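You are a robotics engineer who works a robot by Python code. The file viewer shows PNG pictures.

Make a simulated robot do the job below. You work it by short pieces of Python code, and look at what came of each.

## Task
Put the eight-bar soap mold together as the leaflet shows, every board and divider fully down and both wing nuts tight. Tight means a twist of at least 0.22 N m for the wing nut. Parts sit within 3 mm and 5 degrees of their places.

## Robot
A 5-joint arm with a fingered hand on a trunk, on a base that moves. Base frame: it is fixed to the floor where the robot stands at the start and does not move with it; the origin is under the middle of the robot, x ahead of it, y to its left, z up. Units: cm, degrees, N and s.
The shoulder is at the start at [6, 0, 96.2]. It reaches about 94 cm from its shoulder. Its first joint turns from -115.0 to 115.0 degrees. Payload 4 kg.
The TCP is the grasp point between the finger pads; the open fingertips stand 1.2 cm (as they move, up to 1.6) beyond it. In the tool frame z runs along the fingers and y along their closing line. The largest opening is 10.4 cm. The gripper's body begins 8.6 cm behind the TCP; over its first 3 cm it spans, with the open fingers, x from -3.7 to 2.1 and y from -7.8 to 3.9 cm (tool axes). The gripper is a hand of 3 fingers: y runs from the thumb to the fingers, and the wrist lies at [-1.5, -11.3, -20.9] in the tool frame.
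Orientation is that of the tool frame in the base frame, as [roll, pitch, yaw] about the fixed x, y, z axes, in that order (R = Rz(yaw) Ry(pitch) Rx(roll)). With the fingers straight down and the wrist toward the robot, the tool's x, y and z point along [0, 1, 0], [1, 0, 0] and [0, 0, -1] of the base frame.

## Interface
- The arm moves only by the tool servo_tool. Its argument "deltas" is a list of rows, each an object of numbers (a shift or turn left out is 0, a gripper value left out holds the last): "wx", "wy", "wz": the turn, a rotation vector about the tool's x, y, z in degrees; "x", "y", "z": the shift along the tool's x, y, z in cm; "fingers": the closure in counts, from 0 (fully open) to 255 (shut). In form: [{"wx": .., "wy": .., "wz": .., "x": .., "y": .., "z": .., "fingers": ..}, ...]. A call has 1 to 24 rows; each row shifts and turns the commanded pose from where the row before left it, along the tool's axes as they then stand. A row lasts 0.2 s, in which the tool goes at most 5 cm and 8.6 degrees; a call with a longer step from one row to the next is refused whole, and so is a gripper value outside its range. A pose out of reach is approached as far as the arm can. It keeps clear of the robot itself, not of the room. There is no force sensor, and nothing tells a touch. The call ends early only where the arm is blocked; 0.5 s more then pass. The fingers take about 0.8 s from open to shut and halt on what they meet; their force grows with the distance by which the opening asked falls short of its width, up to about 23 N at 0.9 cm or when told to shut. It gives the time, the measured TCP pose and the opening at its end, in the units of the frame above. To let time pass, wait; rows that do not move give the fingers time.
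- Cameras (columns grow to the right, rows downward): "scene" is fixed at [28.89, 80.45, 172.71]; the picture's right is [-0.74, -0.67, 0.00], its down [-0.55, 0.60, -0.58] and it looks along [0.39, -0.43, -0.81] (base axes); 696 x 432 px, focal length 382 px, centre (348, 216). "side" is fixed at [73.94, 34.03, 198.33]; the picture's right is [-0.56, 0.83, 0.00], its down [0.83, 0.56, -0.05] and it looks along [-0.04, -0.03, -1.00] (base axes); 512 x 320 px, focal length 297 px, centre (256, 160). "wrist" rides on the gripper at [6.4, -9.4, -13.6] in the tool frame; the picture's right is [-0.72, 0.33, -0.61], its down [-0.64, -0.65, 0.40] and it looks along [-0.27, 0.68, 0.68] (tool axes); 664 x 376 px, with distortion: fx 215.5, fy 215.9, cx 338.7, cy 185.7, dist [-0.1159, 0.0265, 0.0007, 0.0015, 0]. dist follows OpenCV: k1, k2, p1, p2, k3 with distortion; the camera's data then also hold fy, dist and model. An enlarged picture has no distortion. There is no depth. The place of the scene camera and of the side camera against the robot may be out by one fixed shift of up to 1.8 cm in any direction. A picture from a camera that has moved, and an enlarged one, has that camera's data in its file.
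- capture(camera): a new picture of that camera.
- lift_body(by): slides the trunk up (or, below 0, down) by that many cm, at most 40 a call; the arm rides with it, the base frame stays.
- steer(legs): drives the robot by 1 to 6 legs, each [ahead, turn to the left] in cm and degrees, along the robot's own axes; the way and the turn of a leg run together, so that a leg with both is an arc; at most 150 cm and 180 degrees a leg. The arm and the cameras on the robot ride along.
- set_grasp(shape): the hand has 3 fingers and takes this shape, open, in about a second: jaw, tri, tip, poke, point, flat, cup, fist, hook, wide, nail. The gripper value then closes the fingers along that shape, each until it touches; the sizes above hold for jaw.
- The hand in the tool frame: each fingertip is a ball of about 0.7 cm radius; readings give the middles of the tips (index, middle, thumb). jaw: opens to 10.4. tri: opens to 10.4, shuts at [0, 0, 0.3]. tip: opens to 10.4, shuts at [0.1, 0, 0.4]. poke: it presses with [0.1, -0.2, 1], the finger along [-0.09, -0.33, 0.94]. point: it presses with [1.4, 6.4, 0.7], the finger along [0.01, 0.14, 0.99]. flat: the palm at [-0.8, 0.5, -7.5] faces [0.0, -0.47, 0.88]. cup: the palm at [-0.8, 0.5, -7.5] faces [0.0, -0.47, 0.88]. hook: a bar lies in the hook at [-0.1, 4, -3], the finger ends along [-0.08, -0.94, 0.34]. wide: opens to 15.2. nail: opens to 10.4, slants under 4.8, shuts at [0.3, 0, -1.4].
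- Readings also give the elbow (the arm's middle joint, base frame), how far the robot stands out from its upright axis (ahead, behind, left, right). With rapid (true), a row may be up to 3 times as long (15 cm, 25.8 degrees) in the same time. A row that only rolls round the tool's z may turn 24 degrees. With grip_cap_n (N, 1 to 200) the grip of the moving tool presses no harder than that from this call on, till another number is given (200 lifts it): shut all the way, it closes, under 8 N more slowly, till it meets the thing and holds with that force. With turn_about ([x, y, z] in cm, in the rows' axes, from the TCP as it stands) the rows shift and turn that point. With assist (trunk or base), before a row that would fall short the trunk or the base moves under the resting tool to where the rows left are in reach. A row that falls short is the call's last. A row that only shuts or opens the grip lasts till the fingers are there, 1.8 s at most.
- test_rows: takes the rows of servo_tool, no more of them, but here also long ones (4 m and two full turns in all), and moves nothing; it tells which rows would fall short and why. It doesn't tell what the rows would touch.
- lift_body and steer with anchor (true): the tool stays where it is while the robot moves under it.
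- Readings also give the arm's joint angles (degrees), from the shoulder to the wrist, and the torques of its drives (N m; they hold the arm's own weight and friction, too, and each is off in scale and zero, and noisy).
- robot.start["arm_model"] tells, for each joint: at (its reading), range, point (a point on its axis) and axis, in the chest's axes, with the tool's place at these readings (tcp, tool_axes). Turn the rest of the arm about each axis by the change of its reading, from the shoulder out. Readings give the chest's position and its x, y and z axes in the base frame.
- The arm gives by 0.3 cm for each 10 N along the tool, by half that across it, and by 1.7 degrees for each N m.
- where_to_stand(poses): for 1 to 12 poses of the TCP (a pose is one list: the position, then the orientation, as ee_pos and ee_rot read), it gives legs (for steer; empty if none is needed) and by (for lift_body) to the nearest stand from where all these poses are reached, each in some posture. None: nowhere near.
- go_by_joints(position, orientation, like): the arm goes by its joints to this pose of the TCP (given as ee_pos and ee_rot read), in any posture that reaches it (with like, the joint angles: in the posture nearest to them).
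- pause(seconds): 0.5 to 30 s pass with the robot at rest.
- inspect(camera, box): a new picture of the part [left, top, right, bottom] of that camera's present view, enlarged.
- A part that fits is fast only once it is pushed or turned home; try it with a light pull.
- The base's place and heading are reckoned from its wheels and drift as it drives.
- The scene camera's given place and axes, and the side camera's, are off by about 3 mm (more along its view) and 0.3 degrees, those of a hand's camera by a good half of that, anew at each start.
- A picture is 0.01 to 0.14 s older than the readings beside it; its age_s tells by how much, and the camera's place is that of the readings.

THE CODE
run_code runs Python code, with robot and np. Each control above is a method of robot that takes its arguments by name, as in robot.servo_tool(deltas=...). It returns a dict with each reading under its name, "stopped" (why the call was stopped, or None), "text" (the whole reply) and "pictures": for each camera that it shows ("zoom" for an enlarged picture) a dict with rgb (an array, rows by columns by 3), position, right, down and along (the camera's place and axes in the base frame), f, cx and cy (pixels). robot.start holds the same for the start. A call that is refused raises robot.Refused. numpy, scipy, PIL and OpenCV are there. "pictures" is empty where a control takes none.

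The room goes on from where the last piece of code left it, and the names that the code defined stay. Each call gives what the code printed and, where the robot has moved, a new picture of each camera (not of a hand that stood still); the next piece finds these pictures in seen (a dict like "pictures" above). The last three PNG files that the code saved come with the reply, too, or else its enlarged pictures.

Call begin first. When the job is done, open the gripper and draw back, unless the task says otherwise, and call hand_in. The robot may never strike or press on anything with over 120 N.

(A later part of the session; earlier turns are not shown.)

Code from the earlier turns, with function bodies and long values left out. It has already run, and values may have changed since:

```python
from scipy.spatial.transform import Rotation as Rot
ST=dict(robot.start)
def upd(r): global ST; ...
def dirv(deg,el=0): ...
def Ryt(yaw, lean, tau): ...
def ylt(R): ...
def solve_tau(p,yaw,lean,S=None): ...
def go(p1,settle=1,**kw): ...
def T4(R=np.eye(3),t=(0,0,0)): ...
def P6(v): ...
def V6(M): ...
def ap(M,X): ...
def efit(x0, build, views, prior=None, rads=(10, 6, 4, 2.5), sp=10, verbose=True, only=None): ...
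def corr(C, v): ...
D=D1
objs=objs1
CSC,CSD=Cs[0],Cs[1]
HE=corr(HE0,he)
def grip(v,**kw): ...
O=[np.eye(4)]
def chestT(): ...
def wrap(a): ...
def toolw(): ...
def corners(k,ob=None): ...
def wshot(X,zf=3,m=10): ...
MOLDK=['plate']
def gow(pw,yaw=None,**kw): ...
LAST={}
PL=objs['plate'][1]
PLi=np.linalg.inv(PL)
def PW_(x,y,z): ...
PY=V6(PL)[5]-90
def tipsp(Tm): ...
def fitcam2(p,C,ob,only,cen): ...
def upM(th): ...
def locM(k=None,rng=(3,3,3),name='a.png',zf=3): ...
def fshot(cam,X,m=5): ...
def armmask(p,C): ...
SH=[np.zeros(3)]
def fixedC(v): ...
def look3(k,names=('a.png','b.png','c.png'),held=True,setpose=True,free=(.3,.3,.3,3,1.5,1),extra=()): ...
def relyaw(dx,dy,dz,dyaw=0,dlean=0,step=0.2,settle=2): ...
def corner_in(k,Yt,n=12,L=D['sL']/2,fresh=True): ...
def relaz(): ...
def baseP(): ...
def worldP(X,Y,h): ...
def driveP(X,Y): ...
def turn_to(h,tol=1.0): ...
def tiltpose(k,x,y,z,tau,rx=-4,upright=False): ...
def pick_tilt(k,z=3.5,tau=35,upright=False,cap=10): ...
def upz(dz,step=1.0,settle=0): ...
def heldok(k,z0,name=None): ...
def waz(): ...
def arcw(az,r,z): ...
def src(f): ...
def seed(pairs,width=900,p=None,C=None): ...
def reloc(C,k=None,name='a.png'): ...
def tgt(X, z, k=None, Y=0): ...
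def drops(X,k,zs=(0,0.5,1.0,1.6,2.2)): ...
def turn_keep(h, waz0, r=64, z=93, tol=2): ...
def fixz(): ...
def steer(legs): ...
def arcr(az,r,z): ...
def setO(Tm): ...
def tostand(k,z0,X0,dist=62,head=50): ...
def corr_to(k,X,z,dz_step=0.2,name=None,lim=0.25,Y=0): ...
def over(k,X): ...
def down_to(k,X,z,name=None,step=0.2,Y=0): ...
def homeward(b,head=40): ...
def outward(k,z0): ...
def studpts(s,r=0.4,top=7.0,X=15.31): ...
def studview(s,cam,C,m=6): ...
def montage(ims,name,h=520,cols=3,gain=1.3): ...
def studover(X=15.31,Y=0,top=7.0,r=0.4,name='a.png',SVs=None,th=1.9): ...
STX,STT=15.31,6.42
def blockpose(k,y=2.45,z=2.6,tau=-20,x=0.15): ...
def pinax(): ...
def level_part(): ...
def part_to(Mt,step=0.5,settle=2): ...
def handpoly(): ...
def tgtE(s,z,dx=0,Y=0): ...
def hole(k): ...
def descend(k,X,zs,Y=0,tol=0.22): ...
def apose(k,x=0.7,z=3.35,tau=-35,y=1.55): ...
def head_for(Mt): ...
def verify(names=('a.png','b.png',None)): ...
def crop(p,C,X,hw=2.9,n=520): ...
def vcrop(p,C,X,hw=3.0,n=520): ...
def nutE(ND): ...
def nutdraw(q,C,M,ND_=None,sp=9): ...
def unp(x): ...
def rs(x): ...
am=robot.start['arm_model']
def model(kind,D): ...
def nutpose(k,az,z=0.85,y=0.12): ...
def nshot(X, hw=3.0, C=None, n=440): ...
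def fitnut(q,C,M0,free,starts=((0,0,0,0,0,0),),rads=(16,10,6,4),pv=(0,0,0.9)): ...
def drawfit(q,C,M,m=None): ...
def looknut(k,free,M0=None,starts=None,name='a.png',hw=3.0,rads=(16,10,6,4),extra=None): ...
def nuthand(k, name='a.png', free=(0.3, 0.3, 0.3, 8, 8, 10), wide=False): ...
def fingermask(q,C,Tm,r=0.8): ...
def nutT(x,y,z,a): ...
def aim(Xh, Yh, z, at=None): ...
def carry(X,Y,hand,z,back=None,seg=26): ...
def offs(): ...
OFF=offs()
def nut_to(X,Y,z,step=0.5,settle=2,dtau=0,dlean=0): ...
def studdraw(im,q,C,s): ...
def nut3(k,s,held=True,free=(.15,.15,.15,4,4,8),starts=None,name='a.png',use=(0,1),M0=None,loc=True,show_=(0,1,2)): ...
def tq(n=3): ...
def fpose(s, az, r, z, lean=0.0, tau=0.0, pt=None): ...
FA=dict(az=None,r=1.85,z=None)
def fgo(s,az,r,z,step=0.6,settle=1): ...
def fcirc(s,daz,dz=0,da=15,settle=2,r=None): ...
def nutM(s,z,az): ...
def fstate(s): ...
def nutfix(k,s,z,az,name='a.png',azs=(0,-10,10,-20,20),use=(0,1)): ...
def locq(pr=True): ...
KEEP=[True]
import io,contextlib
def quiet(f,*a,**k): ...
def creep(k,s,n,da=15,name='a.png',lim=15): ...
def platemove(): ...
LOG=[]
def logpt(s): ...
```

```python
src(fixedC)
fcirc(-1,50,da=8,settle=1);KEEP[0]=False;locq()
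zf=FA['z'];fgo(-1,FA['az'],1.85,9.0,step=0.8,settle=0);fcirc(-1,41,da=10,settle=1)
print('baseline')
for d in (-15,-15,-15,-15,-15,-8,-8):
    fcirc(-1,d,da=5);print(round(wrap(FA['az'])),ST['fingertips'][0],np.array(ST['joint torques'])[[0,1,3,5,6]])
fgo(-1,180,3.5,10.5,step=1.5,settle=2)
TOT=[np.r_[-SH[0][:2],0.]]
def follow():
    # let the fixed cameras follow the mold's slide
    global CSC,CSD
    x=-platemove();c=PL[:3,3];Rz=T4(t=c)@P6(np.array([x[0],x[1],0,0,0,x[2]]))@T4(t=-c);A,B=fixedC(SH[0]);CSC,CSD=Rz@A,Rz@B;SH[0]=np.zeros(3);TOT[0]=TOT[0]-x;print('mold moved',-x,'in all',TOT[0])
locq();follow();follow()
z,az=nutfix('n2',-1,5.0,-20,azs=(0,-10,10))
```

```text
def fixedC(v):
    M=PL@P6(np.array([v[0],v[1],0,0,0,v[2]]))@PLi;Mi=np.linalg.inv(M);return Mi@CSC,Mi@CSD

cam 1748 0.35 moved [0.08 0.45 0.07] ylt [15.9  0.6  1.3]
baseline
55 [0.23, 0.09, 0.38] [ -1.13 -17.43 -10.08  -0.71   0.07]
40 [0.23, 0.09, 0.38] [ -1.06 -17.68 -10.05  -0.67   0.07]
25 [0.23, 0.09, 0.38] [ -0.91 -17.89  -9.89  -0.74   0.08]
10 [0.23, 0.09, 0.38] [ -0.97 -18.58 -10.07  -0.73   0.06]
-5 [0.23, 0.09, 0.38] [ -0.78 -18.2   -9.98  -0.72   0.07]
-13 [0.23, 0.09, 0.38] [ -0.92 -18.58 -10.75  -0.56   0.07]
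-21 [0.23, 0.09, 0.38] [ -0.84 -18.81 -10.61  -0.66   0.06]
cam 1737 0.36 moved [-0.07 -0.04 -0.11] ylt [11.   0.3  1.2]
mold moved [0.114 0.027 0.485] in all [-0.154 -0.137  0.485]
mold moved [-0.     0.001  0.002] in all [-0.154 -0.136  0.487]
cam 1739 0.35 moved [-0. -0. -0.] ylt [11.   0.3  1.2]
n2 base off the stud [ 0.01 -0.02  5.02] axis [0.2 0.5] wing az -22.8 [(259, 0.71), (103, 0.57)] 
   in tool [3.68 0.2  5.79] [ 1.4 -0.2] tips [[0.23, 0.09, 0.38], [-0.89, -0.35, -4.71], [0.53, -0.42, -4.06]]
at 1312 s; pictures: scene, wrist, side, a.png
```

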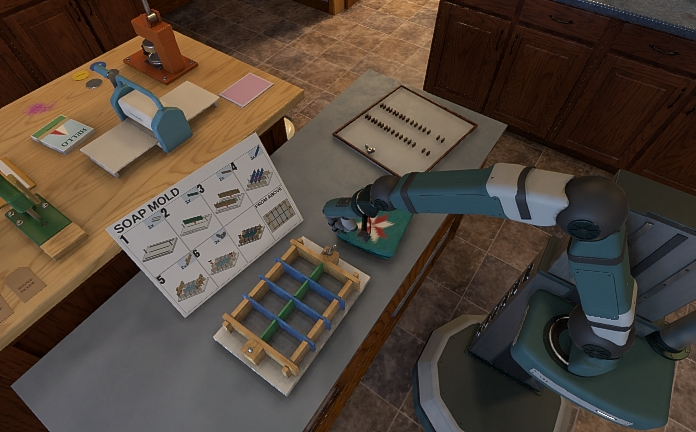

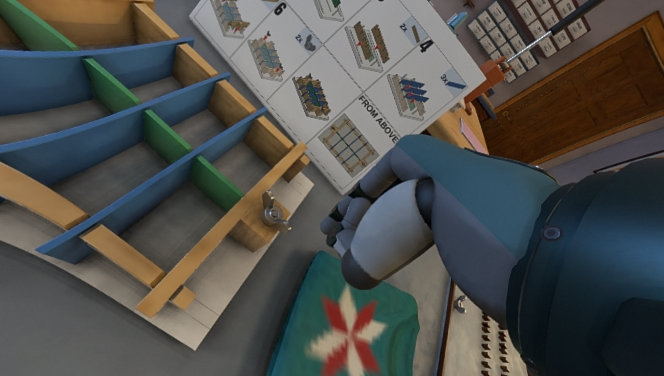

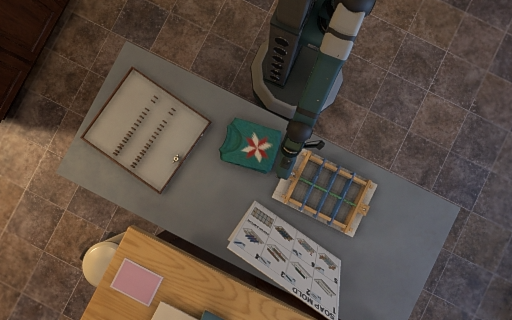

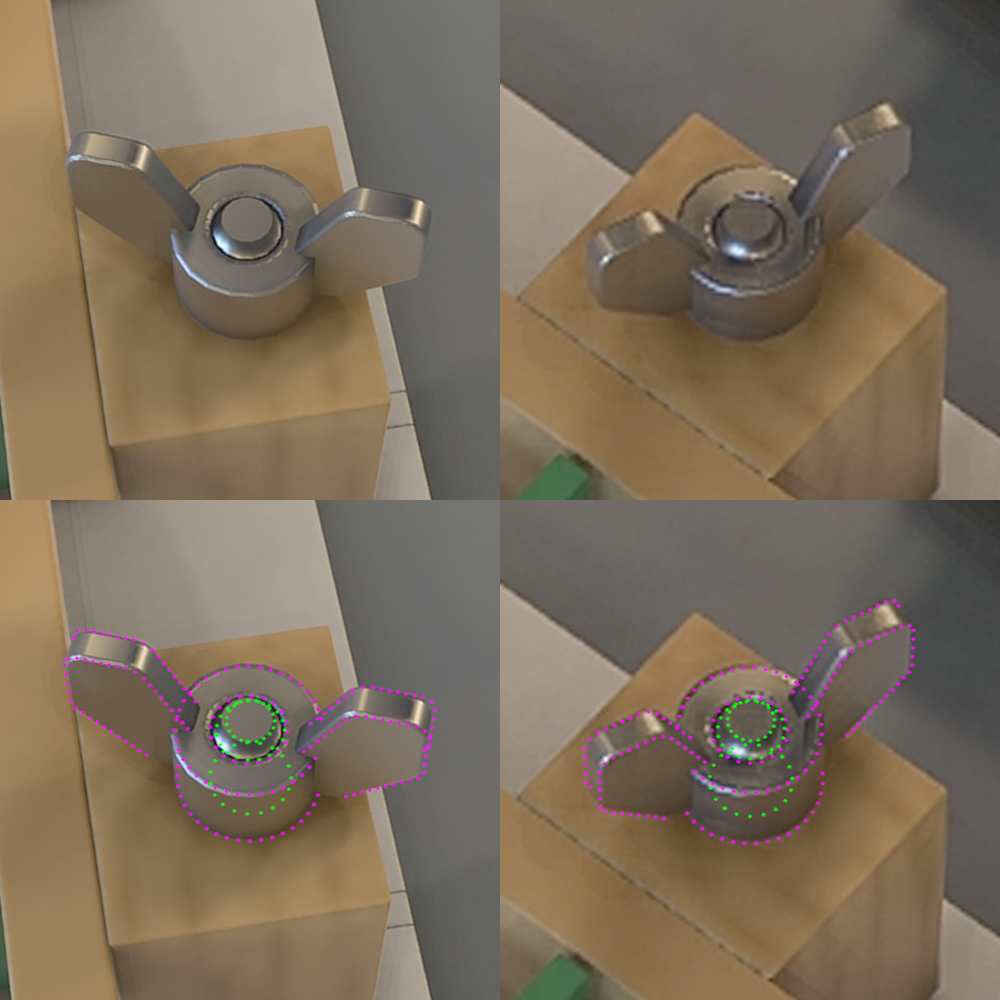

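```python
def fk(q):
    # joint axes and points, and the tool, in the chest's axes
    M=np.eye(4);ax=[];pt=[]
    for i in range(7):
        a=np.array(am['axis'][i],float);p=np.array(am['point'][i],float)
        ax.append(M[:3,:3]@a);pt.append(ap(M,p[None])[0])
        if np.linalg.norm(a)>0.5:
            R=Rot.from_rotvec(a/np.linalg.norm(a)*np.radians(q[i]-am['at'][i])).as_matrix();M=M@T4(R,p-R@p)
    return np.array(ax)[[0,1,3,5,6]],np.array(pt)[[0,1,3,5,6]],M@T4(np.array(am['tool_axes']).T,am['tcp'])
def R_pc(): return PLi[:3,:3]@(O[0]@chestT())[:3,:3]
SIG=np.array([0.15,0.3,0.3,0.06,0.025])
def force(q,dT,pt_tool,twist=False):
    # force (N) that the hand puts on the thing at this tool point, plate axes; with twist, also the twist about the upright (N m)
    ax,pt,T=fk(q);X=ap(T,np.array([pt_tool],float))[0];J=np.cross(ax,(X-pt)/100)
    if twist: J=np.c_[J,ax[:,2]]
    x=np.linalg.lstsq(J/SIG[:,None],dT/SIG,rcond=None)[0];return np.r_[R_pc()@x[:3],x[3:]],J@x-dT
q0=LOG[0]['q'];base=np.array([-0.92,-18.2,-10.1,-0.70,0.07])
for asked,faz,r,T in [(120,126.3,1.6,[-2.51,-17.04,-9.34,-0.43,0.14]),(100,100.9,1.69,[-2.73,-17.17,-9.42,-0.57,0.15]),(80,86.6,1.78,[-2.69,-16.74,-9.19,-0.65,0.18]),(60,59,1.82,[-2.31,-17.8,-11.1,-1.13,0.19]),(40,42.5,1.83,[-2.32,-17.91,-11.46,-1.37,0.18]),(25,28.9,1.94,[-2.26,-17.61,-11.85,-1.6,0.24]),(10,21.5,1.89,[-1.51,-18.45,-13.59,-2.04,0.21])]+[(e['asked'],e['faz'],e['r'],e['T']) for e in LOG]:
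    b=base.copy();b[1]=-18.2+0.55*np.sin(np.radians(asked))*1.6
    F,res=force(q0,np.array(T)-b,[0.2,0,0.35]);w=faz-np.degrees(np.arcsin(0.88/r));c=dirv(w)*np.sqrt(r*r-0.88**2)+0.19*dirv(w+90)
    print(round(asked),'wing',round(w),'F',np.round(F,1),'twist',round(-(c[0]*F[1]-c[1]*F[0])/100,3),'res',np.round(res,2))
```

```text
120 wing 93 F [ 2.4  1.5 -0.6] twist 0.035 res [ 0.01  0.05 -0.12  0.01  0.  ]
100 wing 70 F [ 2.8  1.  -0.4] twist 0.036 res [ 0.03  0.13 -0.31  0.03  0.01]
80 wing 57 F [ 3.   0.2 -1.3] twist 0.041 res [-0.02  0.18 -0.49  0.03 -0.01]
60 wing 30 F [ 2.7 -1.4  0.3] twist 0.044 res [-0.   -0.04  0.11 -0.01 -0.  ]
40 wing 14 F [ 2.9 -2.7 -0.1] twist 0.058 res [ 0.05 -0.03  0.12  0.    0.02]
25 wing 2 F [ 3.3 -4.4 -1.1] twist 0.085 res [-0.04 -0.11  0.24 -0.02 -0.02]
10 wing -6 F [ 2.3 -6.3  0. ] twist 0.106 res [ 0.   -0.33  0.87 -0.06  0.  ]
-5 wing -16 F [  0.  -11.2  -1.3] twist 0.171 res [ 0.06 -0.44  1.23 -0.07  0.03]
-13 wing -19 F [ -0.7 -11.7  -0.4] twist 0.188 res [ 0.02 -0.37  1.   -0.06  0.01]
-21 wing -23 F [ -2.3 -12.   -0.5] twist 0.198 res [ 0.02 -0.4   1.08 -0.07  0.01]
at 1312 s; pictures: none, as the robot has not moved
```

```python
upz(5,step=2);upd(robot.set_grasp(shape='tip'));grip(105)
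arcr(-70,54,94);driveP(-74,54);turn_to(62,2)
gow(PW_(-STX-3,3,13),tau=0,lean=0,step=3)
locM(None,rng=(4,4,3));print(baseP(),waz());OFF[:]=offs()
```

```text
105 w 6.09 [[-0.03, 3.8, 0.41], [-0.85, -0.41, -4.69], [0.01, -3.8, 0.3]]
base [ 21.067 -18.543 106.018] wanted [ 21.023 -19.074   0.   ]
plate frame [-73.479  53.889 106.018]
coarse 0.37 (array([-0.4, -1.6,  0. ]), np.float64(-1.0))
coarse 0.387 (array([-0.2,  0.2,  0. ]), np.float64(0.5))
cam 1170 0.23 tool [65.077 42.97  92.658] [53.548  1.364  0.047] was [64.566 42.622 91.682] [52.769  0.     0.   ] base [ 22.414 -18.813  62.185]
[-73.917  52.586  62.185] (np.float64(54.78350350702641), np.float64(69.1269925387619))
at 1329 s; pictures: scene, wrist, side, a.png
```

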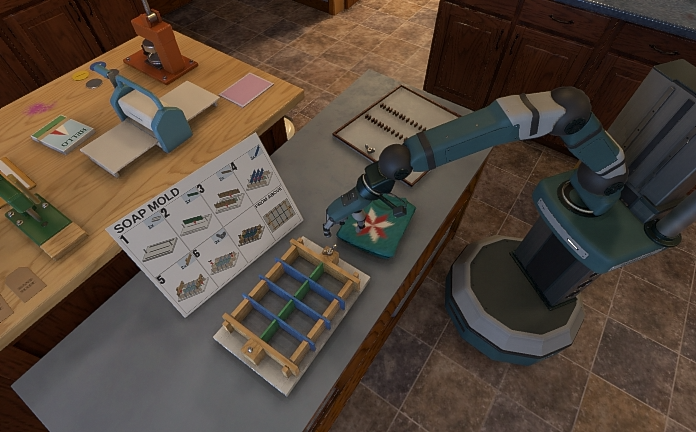

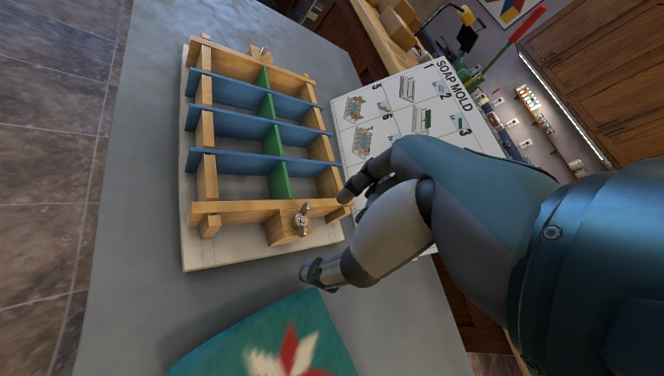

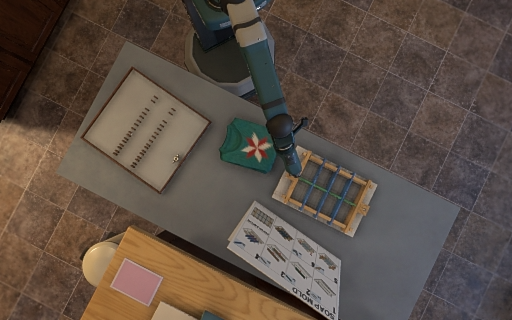

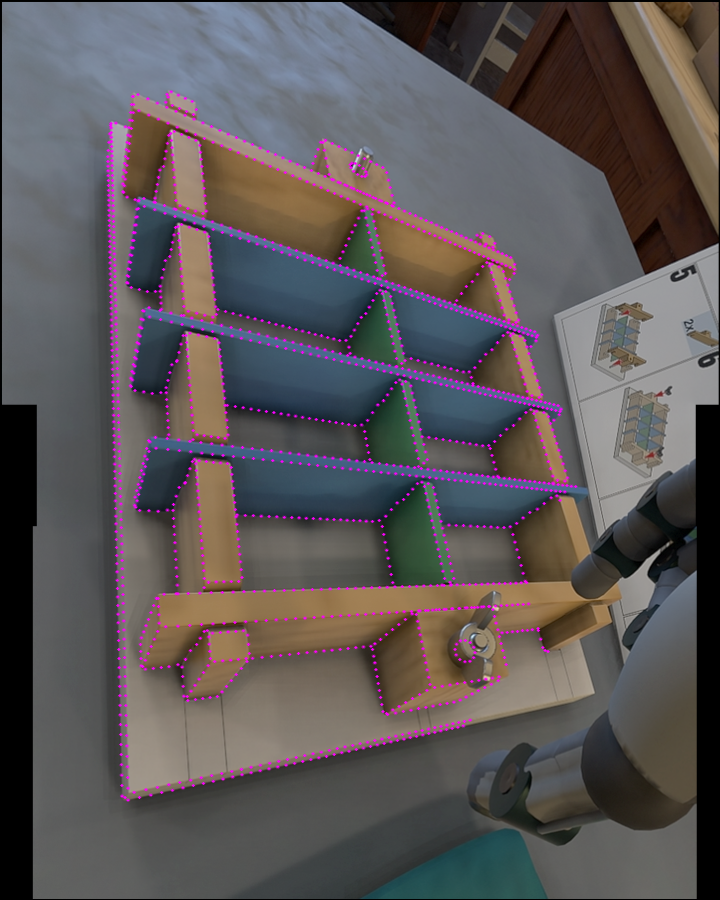

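```python
def cpose(s,psi,z,d=(0,0),pt=np.array([0,-0.05,0.35])):
    # commanded pose (robot's frame) with the middle between the tips over the stud and the pinch line at plate azimuth psi
    Oi=np.linalg.inv(O[0]);Xo=ap(Oi,PW_(s*STX+d[0],d[1],z)[None])[0];yaw=PY+90+psi+np.degrees(np.arctan2(Oi[1,0],Oi[0,0]));p=Xo;l=-OFF[1]
    for i in range(3): R=Ryt(yaw,l,solve_tau(p,yaw,l));p=Xo-R@pt
    return p,R
def cgo(s,psi,z,d=(0,0),step=0.5,astep=4,settle=2):
    p,R=cpose(s,psi,z,d);y,l,t=ylt(R);return go(p,yaw=y,lean=l,step=step,astep=astep,settle=settle)
def cstate(s):
    t=tipsp(LAST['Tm'])[[0,2]]-[s*STX,0,0];m=t.mean(0);e=t[0]-t[1]
    return m,np.degrees(np.arctan2(e[1],e[0])),np.linalg.norm(e[:2])/2
def tqm(n=4):
    T=[ST['joint torques']]
    for i in range(n-1): upd(robot.pause(seconds=0.5));T.append(ST['joint torques'])
    return np.mean(T,0)[[0,1,3,5,6]]
KEEP[0]=False
cgo(-1,3,10.5,step=1.5,astep=6);locq();cgo(-1,3,9.2);locq();KEEP[0]=True
BASE={}
for psi in (3,-9,-21,-33,-45,-57):
    cgo(-1,psi,9.2);locq(False);m,a,rho=cstate(-1);T=tqm(3);BASE[psi]=(T,m-[0,0,9.2],a-psi);print(psi,np.round(ylt(LAST['Tm'][:3,:3]),1),np.round(m,2),round(a,1),round(rho,2),np.round(T,3))
```

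```text
cam 1035 0.3 moved [0.1  0.24 0.11] ylt [100.4  -0.1 -45.4]
cam 976 0.31 moved [ 0.04  0.01 -0.07] ylt [100.3  -0.1 -45.3]
3 [100.2  -0.2 -45.4] [-0.04 -0.02  9.27] 2.6 3.79 [ -0.887 -22.053 -10.763  -0.853   0.067]
-9 [ 88.2   0.  -28.5] [-0.12 -0.17  9.33] -9.3 3.8 [ -0.853 -23.147 -11.057  -0.77    0.093]
-21 [ 76.    0.2 -16.9] [-0.15 -0.16  9.4 ] -21.3 3.8 [ -0.937 -23.813 -11.257  -0.667   0.05 ]
-33 [64.2  0.3 -7.7] [-0.06 -0.32  9.29] -33.1 3.8 [ -0.757 -24.257 -11.473  -0.627   0.08 ]
-45 [52.2  0.5  1. ] [-0.05 -0.3   9.32] -45.0 3.8 [ -0.82  -24.347 -11.347  -0.66    0.047]
-57 [40.3  0.2  9.7] [-0.02 -0.24  9.3 ] -56.8 3.8 [ -0.93  -24.05  -11.413  -0.677   0.05 ]
at 1347 s; pictures: scene, wrist, side, 4188_zoom.png, 4189_zoom.png, 4190_zoom.png
```

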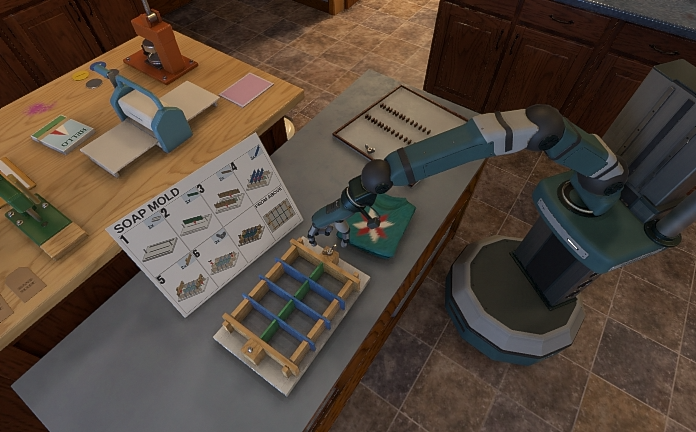

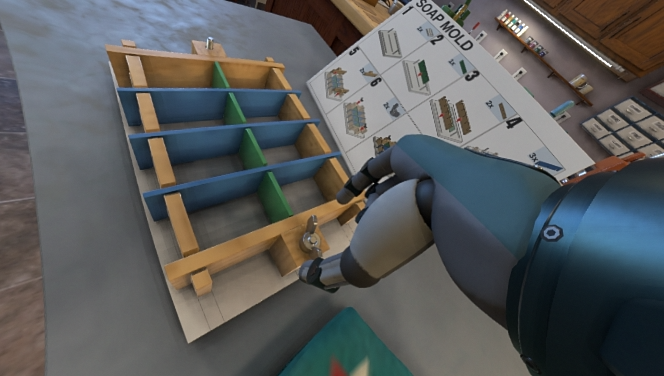

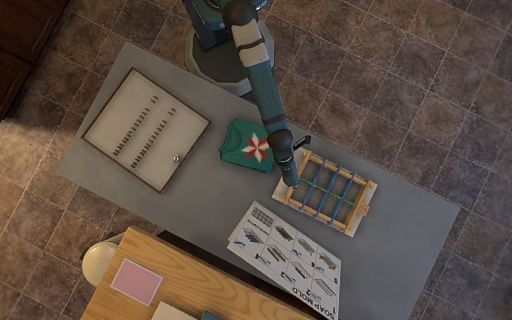

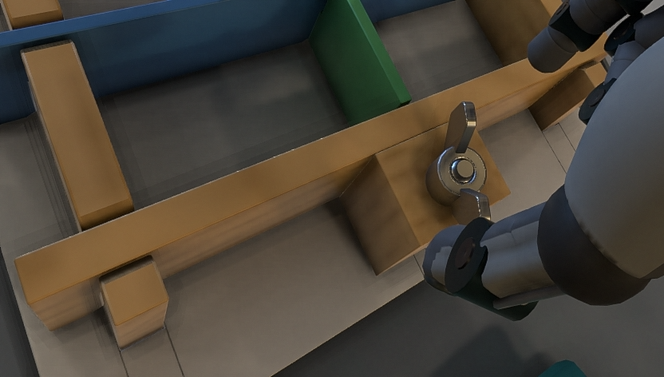

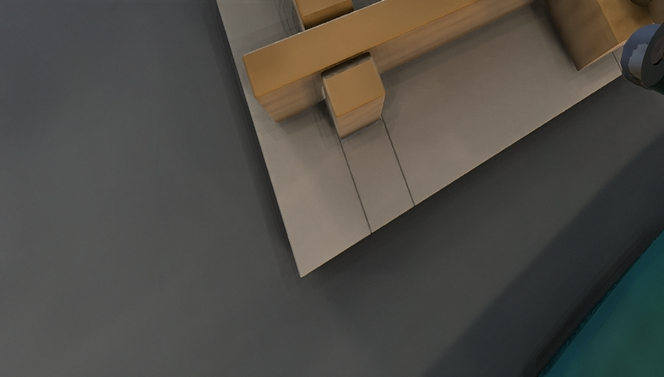

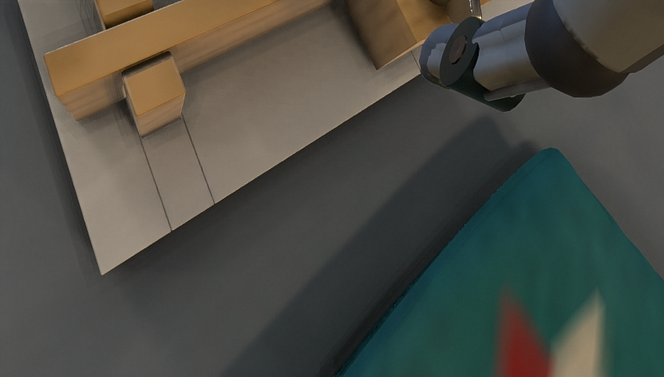

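```python
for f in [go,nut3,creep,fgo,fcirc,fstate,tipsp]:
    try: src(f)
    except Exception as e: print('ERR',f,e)
print(SIG, TOT, SH, OFF)
cgo(-1,3,9.2)
locq();print(cstate(-1));print(nutfix('n2',-1,5.0,-22.8))
```

```text
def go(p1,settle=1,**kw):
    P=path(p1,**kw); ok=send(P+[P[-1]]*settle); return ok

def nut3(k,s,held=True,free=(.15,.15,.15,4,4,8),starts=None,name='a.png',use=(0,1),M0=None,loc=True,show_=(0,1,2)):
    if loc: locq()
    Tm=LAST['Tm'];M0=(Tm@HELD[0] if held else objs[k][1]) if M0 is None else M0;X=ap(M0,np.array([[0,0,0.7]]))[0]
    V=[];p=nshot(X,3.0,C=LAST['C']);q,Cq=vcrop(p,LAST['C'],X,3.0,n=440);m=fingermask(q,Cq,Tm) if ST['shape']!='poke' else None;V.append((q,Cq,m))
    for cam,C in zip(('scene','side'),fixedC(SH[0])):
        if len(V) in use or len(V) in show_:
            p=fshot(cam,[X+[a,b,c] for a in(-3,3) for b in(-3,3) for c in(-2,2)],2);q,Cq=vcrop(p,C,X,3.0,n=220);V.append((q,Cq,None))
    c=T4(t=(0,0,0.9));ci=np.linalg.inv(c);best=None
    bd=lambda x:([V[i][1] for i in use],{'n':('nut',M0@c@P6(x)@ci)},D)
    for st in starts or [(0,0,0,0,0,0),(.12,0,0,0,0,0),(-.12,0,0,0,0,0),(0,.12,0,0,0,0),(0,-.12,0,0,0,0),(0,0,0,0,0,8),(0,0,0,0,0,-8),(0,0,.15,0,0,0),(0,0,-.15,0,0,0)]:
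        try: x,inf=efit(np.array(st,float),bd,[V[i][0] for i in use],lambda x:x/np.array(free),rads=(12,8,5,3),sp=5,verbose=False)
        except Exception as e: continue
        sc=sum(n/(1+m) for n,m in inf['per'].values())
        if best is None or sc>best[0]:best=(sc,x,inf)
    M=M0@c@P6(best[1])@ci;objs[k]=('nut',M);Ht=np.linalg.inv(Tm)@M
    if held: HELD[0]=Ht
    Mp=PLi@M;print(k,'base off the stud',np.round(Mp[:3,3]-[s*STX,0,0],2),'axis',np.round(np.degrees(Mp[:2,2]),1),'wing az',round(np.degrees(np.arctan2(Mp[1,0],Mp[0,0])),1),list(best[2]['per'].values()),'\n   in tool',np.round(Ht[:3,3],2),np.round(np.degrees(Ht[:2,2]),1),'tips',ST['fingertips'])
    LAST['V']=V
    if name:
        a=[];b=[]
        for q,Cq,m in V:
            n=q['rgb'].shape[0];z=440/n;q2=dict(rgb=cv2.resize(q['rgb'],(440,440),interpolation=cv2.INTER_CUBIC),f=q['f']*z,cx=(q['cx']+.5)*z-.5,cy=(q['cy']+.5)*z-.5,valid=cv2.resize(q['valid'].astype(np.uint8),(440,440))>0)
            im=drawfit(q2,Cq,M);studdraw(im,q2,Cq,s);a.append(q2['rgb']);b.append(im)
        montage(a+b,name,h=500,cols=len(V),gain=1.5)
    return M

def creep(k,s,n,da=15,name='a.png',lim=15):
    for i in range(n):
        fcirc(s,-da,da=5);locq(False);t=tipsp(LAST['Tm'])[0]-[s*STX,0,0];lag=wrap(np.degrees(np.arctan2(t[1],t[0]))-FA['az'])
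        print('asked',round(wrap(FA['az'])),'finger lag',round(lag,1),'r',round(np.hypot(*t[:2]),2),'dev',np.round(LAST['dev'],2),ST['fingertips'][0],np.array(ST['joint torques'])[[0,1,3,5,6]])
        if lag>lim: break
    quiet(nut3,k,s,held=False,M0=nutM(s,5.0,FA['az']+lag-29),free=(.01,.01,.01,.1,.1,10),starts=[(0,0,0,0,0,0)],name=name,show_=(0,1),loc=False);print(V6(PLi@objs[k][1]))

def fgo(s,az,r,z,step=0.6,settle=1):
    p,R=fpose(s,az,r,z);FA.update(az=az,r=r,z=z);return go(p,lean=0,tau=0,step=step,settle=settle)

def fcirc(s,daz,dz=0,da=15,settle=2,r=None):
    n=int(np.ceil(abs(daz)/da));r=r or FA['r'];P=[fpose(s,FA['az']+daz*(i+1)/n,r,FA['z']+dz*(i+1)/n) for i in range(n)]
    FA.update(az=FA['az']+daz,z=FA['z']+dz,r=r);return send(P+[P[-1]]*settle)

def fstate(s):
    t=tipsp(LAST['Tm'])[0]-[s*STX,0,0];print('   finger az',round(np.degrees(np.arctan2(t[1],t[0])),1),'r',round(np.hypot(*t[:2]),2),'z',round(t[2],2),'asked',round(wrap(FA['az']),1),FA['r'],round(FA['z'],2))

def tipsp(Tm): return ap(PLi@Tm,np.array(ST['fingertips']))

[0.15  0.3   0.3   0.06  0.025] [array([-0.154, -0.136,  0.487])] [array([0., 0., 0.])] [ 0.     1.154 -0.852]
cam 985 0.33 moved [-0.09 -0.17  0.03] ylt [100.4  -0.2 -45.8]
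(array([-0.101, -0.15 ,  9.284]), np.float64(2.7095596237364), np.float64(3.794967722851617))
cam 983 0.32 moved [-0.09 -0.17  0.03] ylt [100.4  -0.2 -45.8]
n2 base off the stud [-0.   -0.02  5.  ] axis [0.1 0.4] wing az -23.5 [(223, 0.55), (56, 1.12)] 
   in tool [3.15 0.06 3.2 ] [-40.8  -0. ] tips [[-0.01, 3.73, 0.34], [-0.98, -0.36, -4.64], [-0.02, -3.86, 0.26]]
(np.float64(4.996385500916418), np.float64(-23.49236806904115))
at 1352 s; pictures: scene, wrist, side, a.png
```

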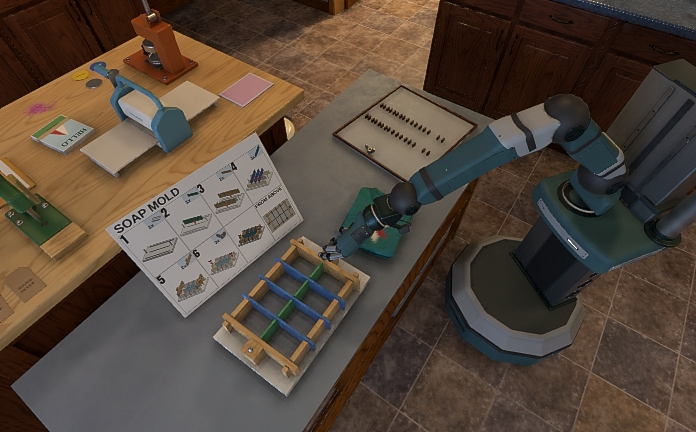

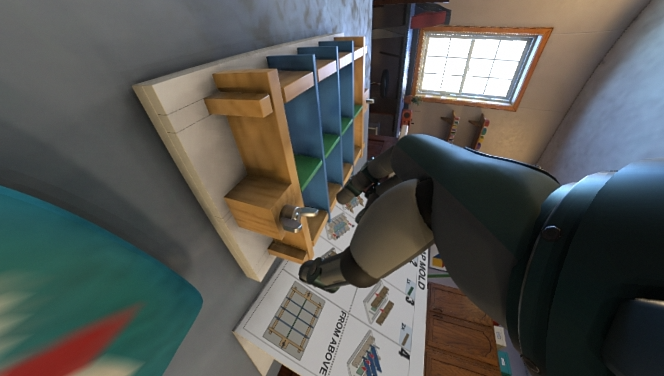

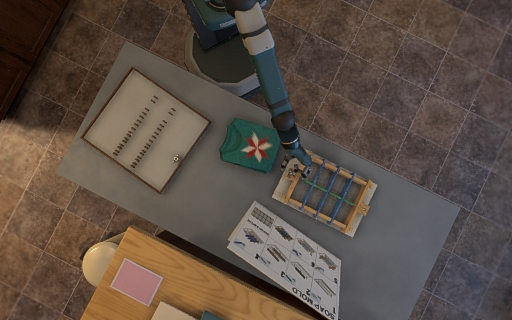

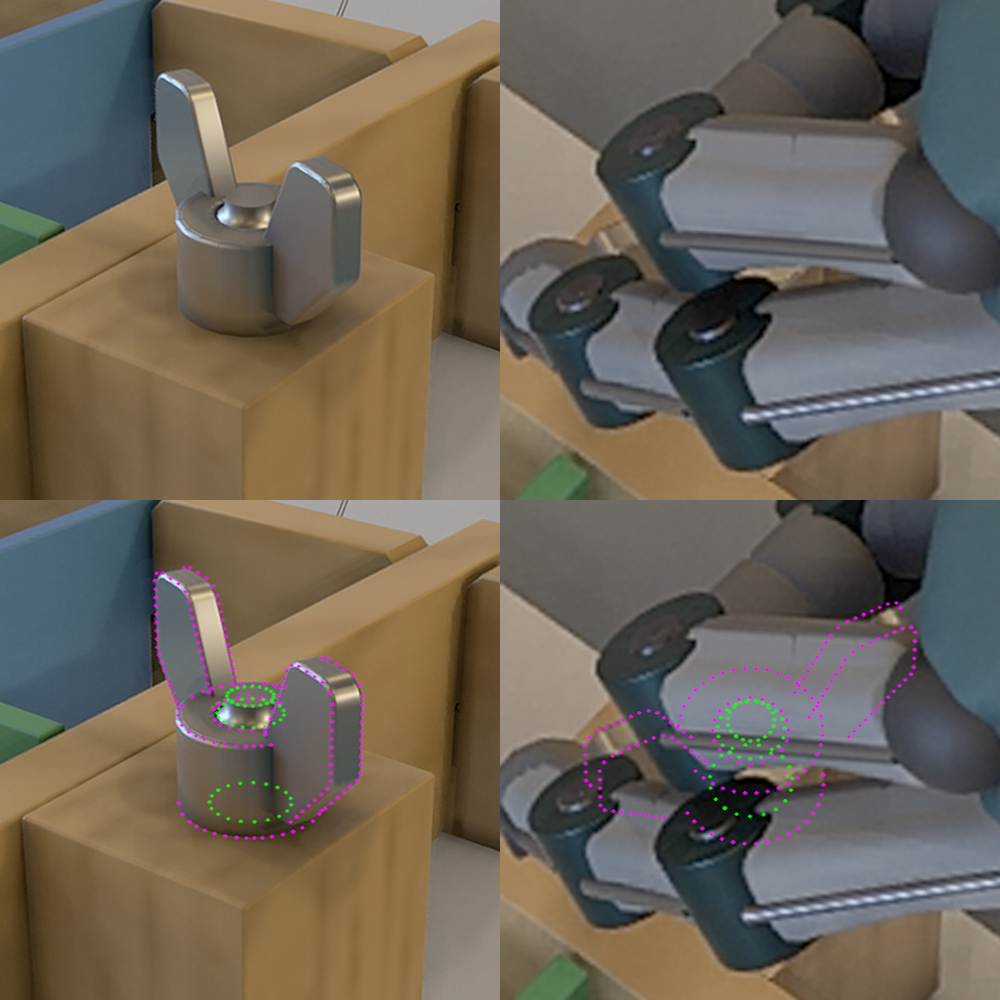

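```python
cgo(-1,3,7.6,d=(0.08,0.12));locq();print(cstate(-1))
cgo(-1,3,6.8,d=(0.08,0.12),step=0.3);grip(145);locq();print(cstate(-1));print(tipsp(LAST['Tm'])-[-STX,0,0])
print(nutfix('n2',-1,5.0,-22.8,use=(0,)));print(tqm()-BASE[3][0])
```

```text
cam 929 0.31 moved [-0.07 -0.17 -0.07] ylt [100.4  -0.1 -45.6]
(array([-0.002, -0.031,  7.582]), np.float64(2.7580007692298456), np.float64(3.7950010597369723))
145 w 4.44 [[-0.02, 3.02, 0.36], [-0.98, -0.36, -4.64], [0.01, -3.0, 0.36]]
cam 892 0.3 moved [-0.03 -0.21  0.09] ylt [100.4  -0.1 -45.6]
(array([ 0.116, -0.107,  6.893]), np.float64(2.926242659113252), np.float64(3.010033058017655))
[[ 3.122  0.047  6.898]
 [-0.404  2.762 11.087]
 [-2.89  -0.26   6.888]]
cam 894 0.3 moved [-0.03 -0.21  0.09] ylt [100.4  -0.1 -45.6]
n2 base off the stud [ 0.   -0.    4.99] axis [-0.1  0.1] wing az -23.6 [(217, 0.56)] 
   in tool [ 1.43 -0.09  1.61] [-40.9  -0.2] tips [[-0.02, 3.02, 0.36], [-0.98, -0.36, -4.64], [0.01, -3.0, 0.36]]
(np.float64(4.992001196599432), np.float64(-23.56671721900913))
[ 0.029 -0.202  0.268  0.003  0.018]
at 1357 s; pictures: scene, wrist, side, a.png
```

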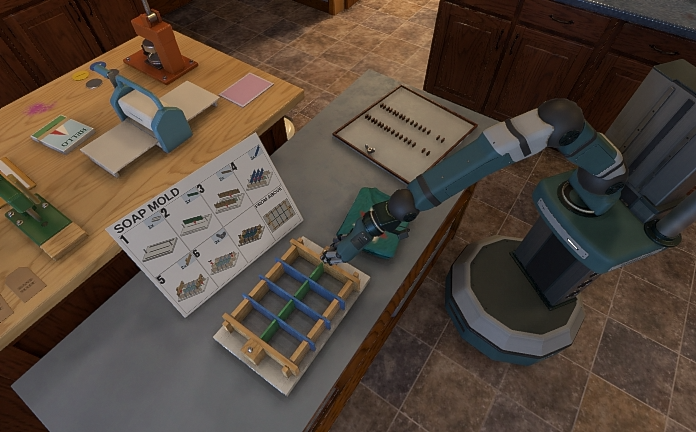

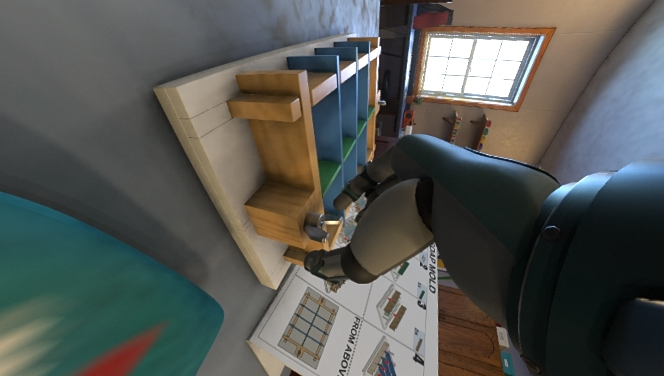

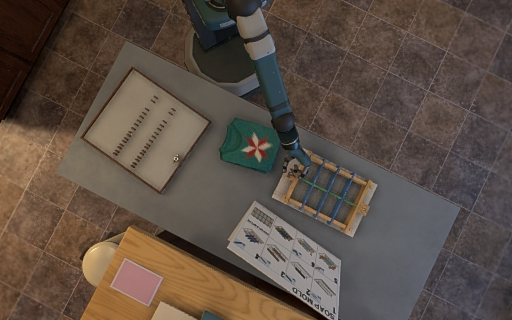

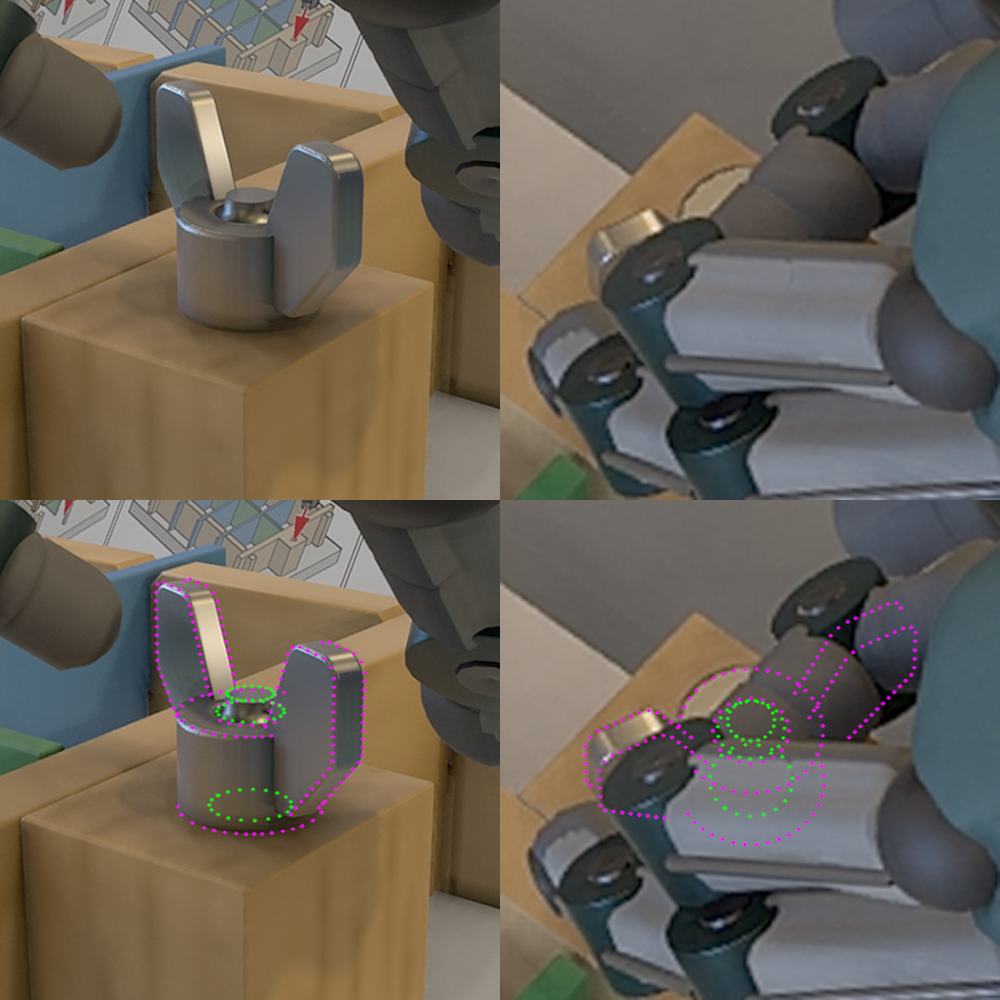

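```python
def wide(s,hw=4.5,n=600):
    X=PW_(s*STX,0,6.5);p=nshot(X,hw,C=LAST['C']);q,Cq=vcrop(p,LAST['C'],X,hw,n=n);return q['rgb']
ims=[wide(-1)]
cgo(-1,3,6.75,d=(0.0,0.18),step=0.3)
for g in (170,185,195):
    grip(g);locq(False);print(cstate(-1));ims.append(wide(-1));print(tqm(3)-BASE[3][0])
montage(ims,'b.png',h=600,cols=2,gain=1.6)
print(nutfix('n2',-1,5.0,-22.8,use=(0,),name=None))
```

```text
170 w 3.27 [[0.06, 2.12, 0.42], [-0.9, -0.39, -4.84], [-0.01, -2.24, 0.27]]
(array([-0.082, -0.046,  6.769]), np.float64(2.3412104989906157), np.float64(2.1800190302923372))
[ 0.05  -0.283  0.327  0.003  0.013]
185 w 2.88 [[0.04, 2.0, 0.43], [-0.93, -0.36, -5.26], [0.0, -2.0, 0.27]]
(array([ 0.002, -0.03 ,  6.789]), np.float64(1.9085866435964092), np.float64(2.0004532969903464))
[-1.387  0.077  0.813  0.21   0.113]
195 w 2.72 [[-0.01, 2.1, 0.42], [-0.86, -0.41, -5.44], [-0.03, -2.1, 0.25]]
(array([-0.022,  0.028,  6.79 ]), np.float64(1.703126706461243), np.float64(2.1005150662632306))
[-1.423 -0.63  -0.167 -0.097  0.083]
cam 915 0.31 moved [-0.05 -0.14  0.03] ylt [100.5  -0.1 -45.6]
n2 base off the stud [ 0.01 -0.    4.98] axis [-0.1  0.2] wing az -23.4 [(189, 0.66)] 
   in tool [1.26 0.   1.64] [-40.8  -0.2] tips [[-0.03, 2.09, 0.44], [-0.91, -0.31, -5.38], [-0.1, -2.16, 0.29]]
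(np.float64(4.983713880223775), np.float64(-23.3623965626597))
at 1364 s; pictures: scene, wrist, side, b.png
```

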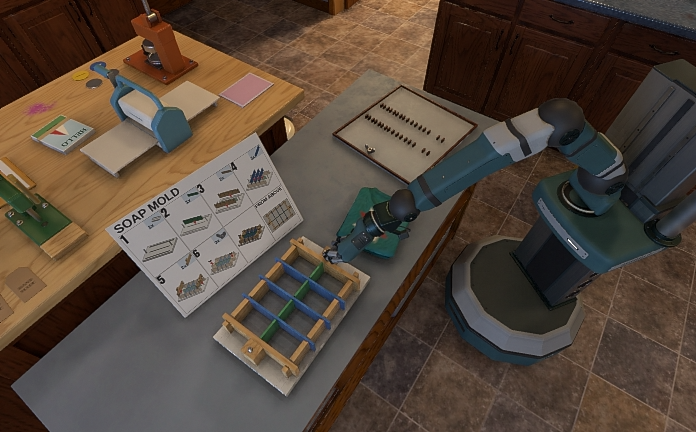

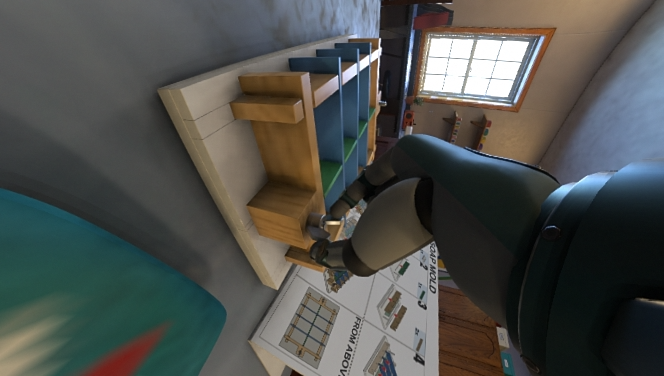

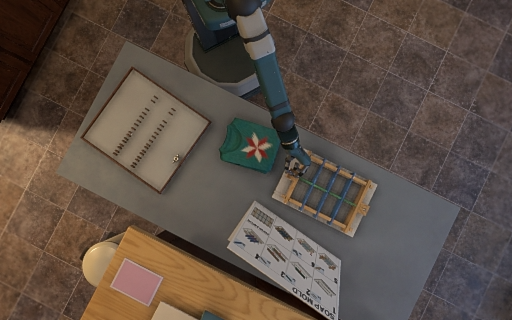

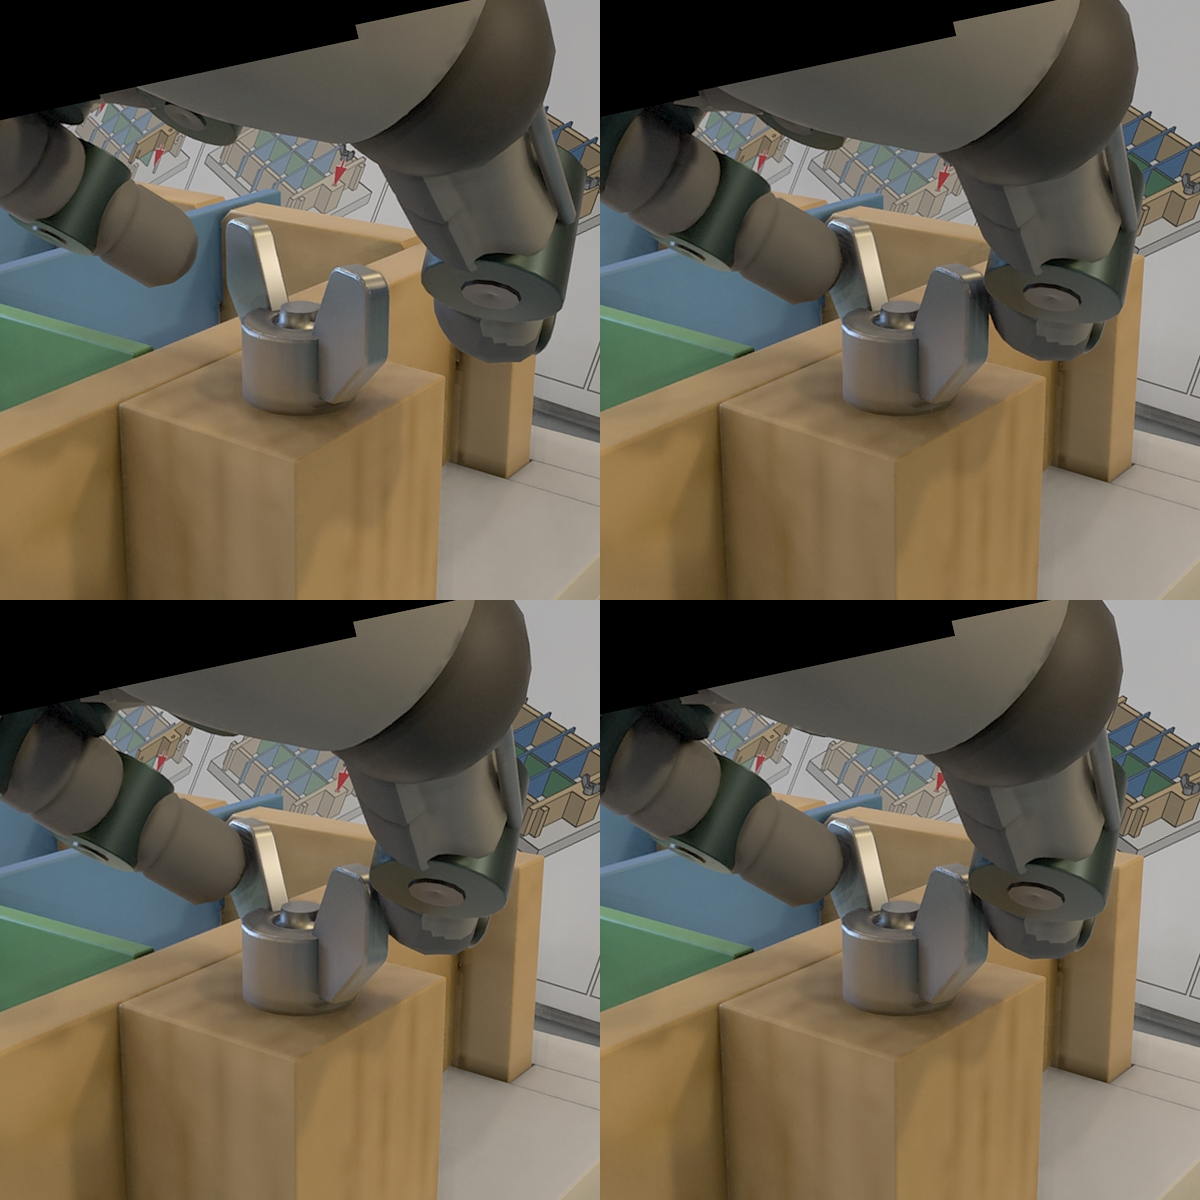

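```python
def basei(psi):
    ks=sorted(BASE);return np.array([np.interp(psi,ks,[BASE[k][0][i] for k in ks]) for i in range(5)]),np.array([np.interp(psi,ks,[BASE[k][1][i] for k in ks]) for i in range(3)])
WA=[-23.4]
def cstep(k,s,psi,z=6.75,d=None,ims=None):
    T0,e0=basei(psi)
    if d is None: d=(-e0[0]-0.04,-e0[1]+0.1*0)
    cgo(s,psi,z,d=d,step=0.3,astep=2)
    zz,az=quiet(nutfix,k,s,5.0,WA[0],name=None,use=(0,),azs=(0,-5,-10,5));WA[0]=az
    T=tqm(4);f,res=force(ST['joints'] if 'joints' in ST else ST['joint angles'],T-T0,(0,-0.05,0.35),twist=True)
    m,a,r=cstate(s);print('psi',psi,'pinch',round(a,1),'r',round(r,2),'centre',np.round(m,2),'wing',round(az,1),'z',round(zz,2),'F',np.round(f,2),'res',np.round(res,2),ST['fingertips'][0],ST['fingertips'][2])
    if ims is not None: ims.append(wide(s))
print(ST.keys())
grip(195,grip_cap_n=200)
ims=[]
cstep('n2',-1,3,d=(0,0.18),ims=ims)
for psi in (-2,-7,-12): cstep('n2',-1,psi,d=(0.03,0.2),ims=ims)
montage(ims,'b.png',h=600,cols=2,gain=1.6);print(platemove())
```

```text
dict_keys(['stopped', 'text', 'clock', 'ee_pos', 'ee_rot', 'grip_width', 'shape', 'fingertips', 'joint angles', 'joint torques', 'elbow', 'trunk travel left (down, up)', 'robot x, y, heading', 'stands out', 'chest position', 'chest axes', 'pictures'])
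195 w 2.53 [[0.03, 1.96, 0.47], [-0.8, -0.36, -5.64], [-0.11, -1.99, 0.27]]
psi 3 pinch 2.6 r 1.96 centre [ 0.08 -0.    6.81] wing -24.2 z 4.99 F [ 1.14  2.87  0.22 -0.1 ] res [ 0.    0.07 -0.37  0.03  0.  ] [0.03, 1.96, 0.47] [-0.1, -1.96, 0.28]
psi -2 pinch 0.2 r 2.03 centre [ 0.12 -0.02  6.79] wing -26.1 z 4.99 F [ 2.03  3.8  -0.01 -0.11] res [ 0.    0.03 -0.11  0.01  0.  ] [0.05, 2.0, 0.36] [-0.12, -2.06, 0.37]
psi -7 pinch -4.2 r 2.04 centre [ 0.08 -0.    6.89] wing -26.6 z 5.01 F [ 0.61  3.27  0.05 -0.12] res [ 0.    0.12 -0.35  0.02  0.  ] [0.03, 2.04, 0.43] [-0.31, -2.03, 0.24]
psi -12 pinch -9.4 r 2.0 centre [ 0.04 -0.06  6.91] wing -31.4 z 5.02 F [-0.72  1.81 -0.32 -0.17] res [ 0.    0.1  -0.25  0.01  0.  ] [-0.02, 1.96, 0.44] [-0.31, -2.03, 0.24]
[ 0.001 -0.005 -0.006]
at 1377 s; pictures: scene, wrist, side, b.png
```

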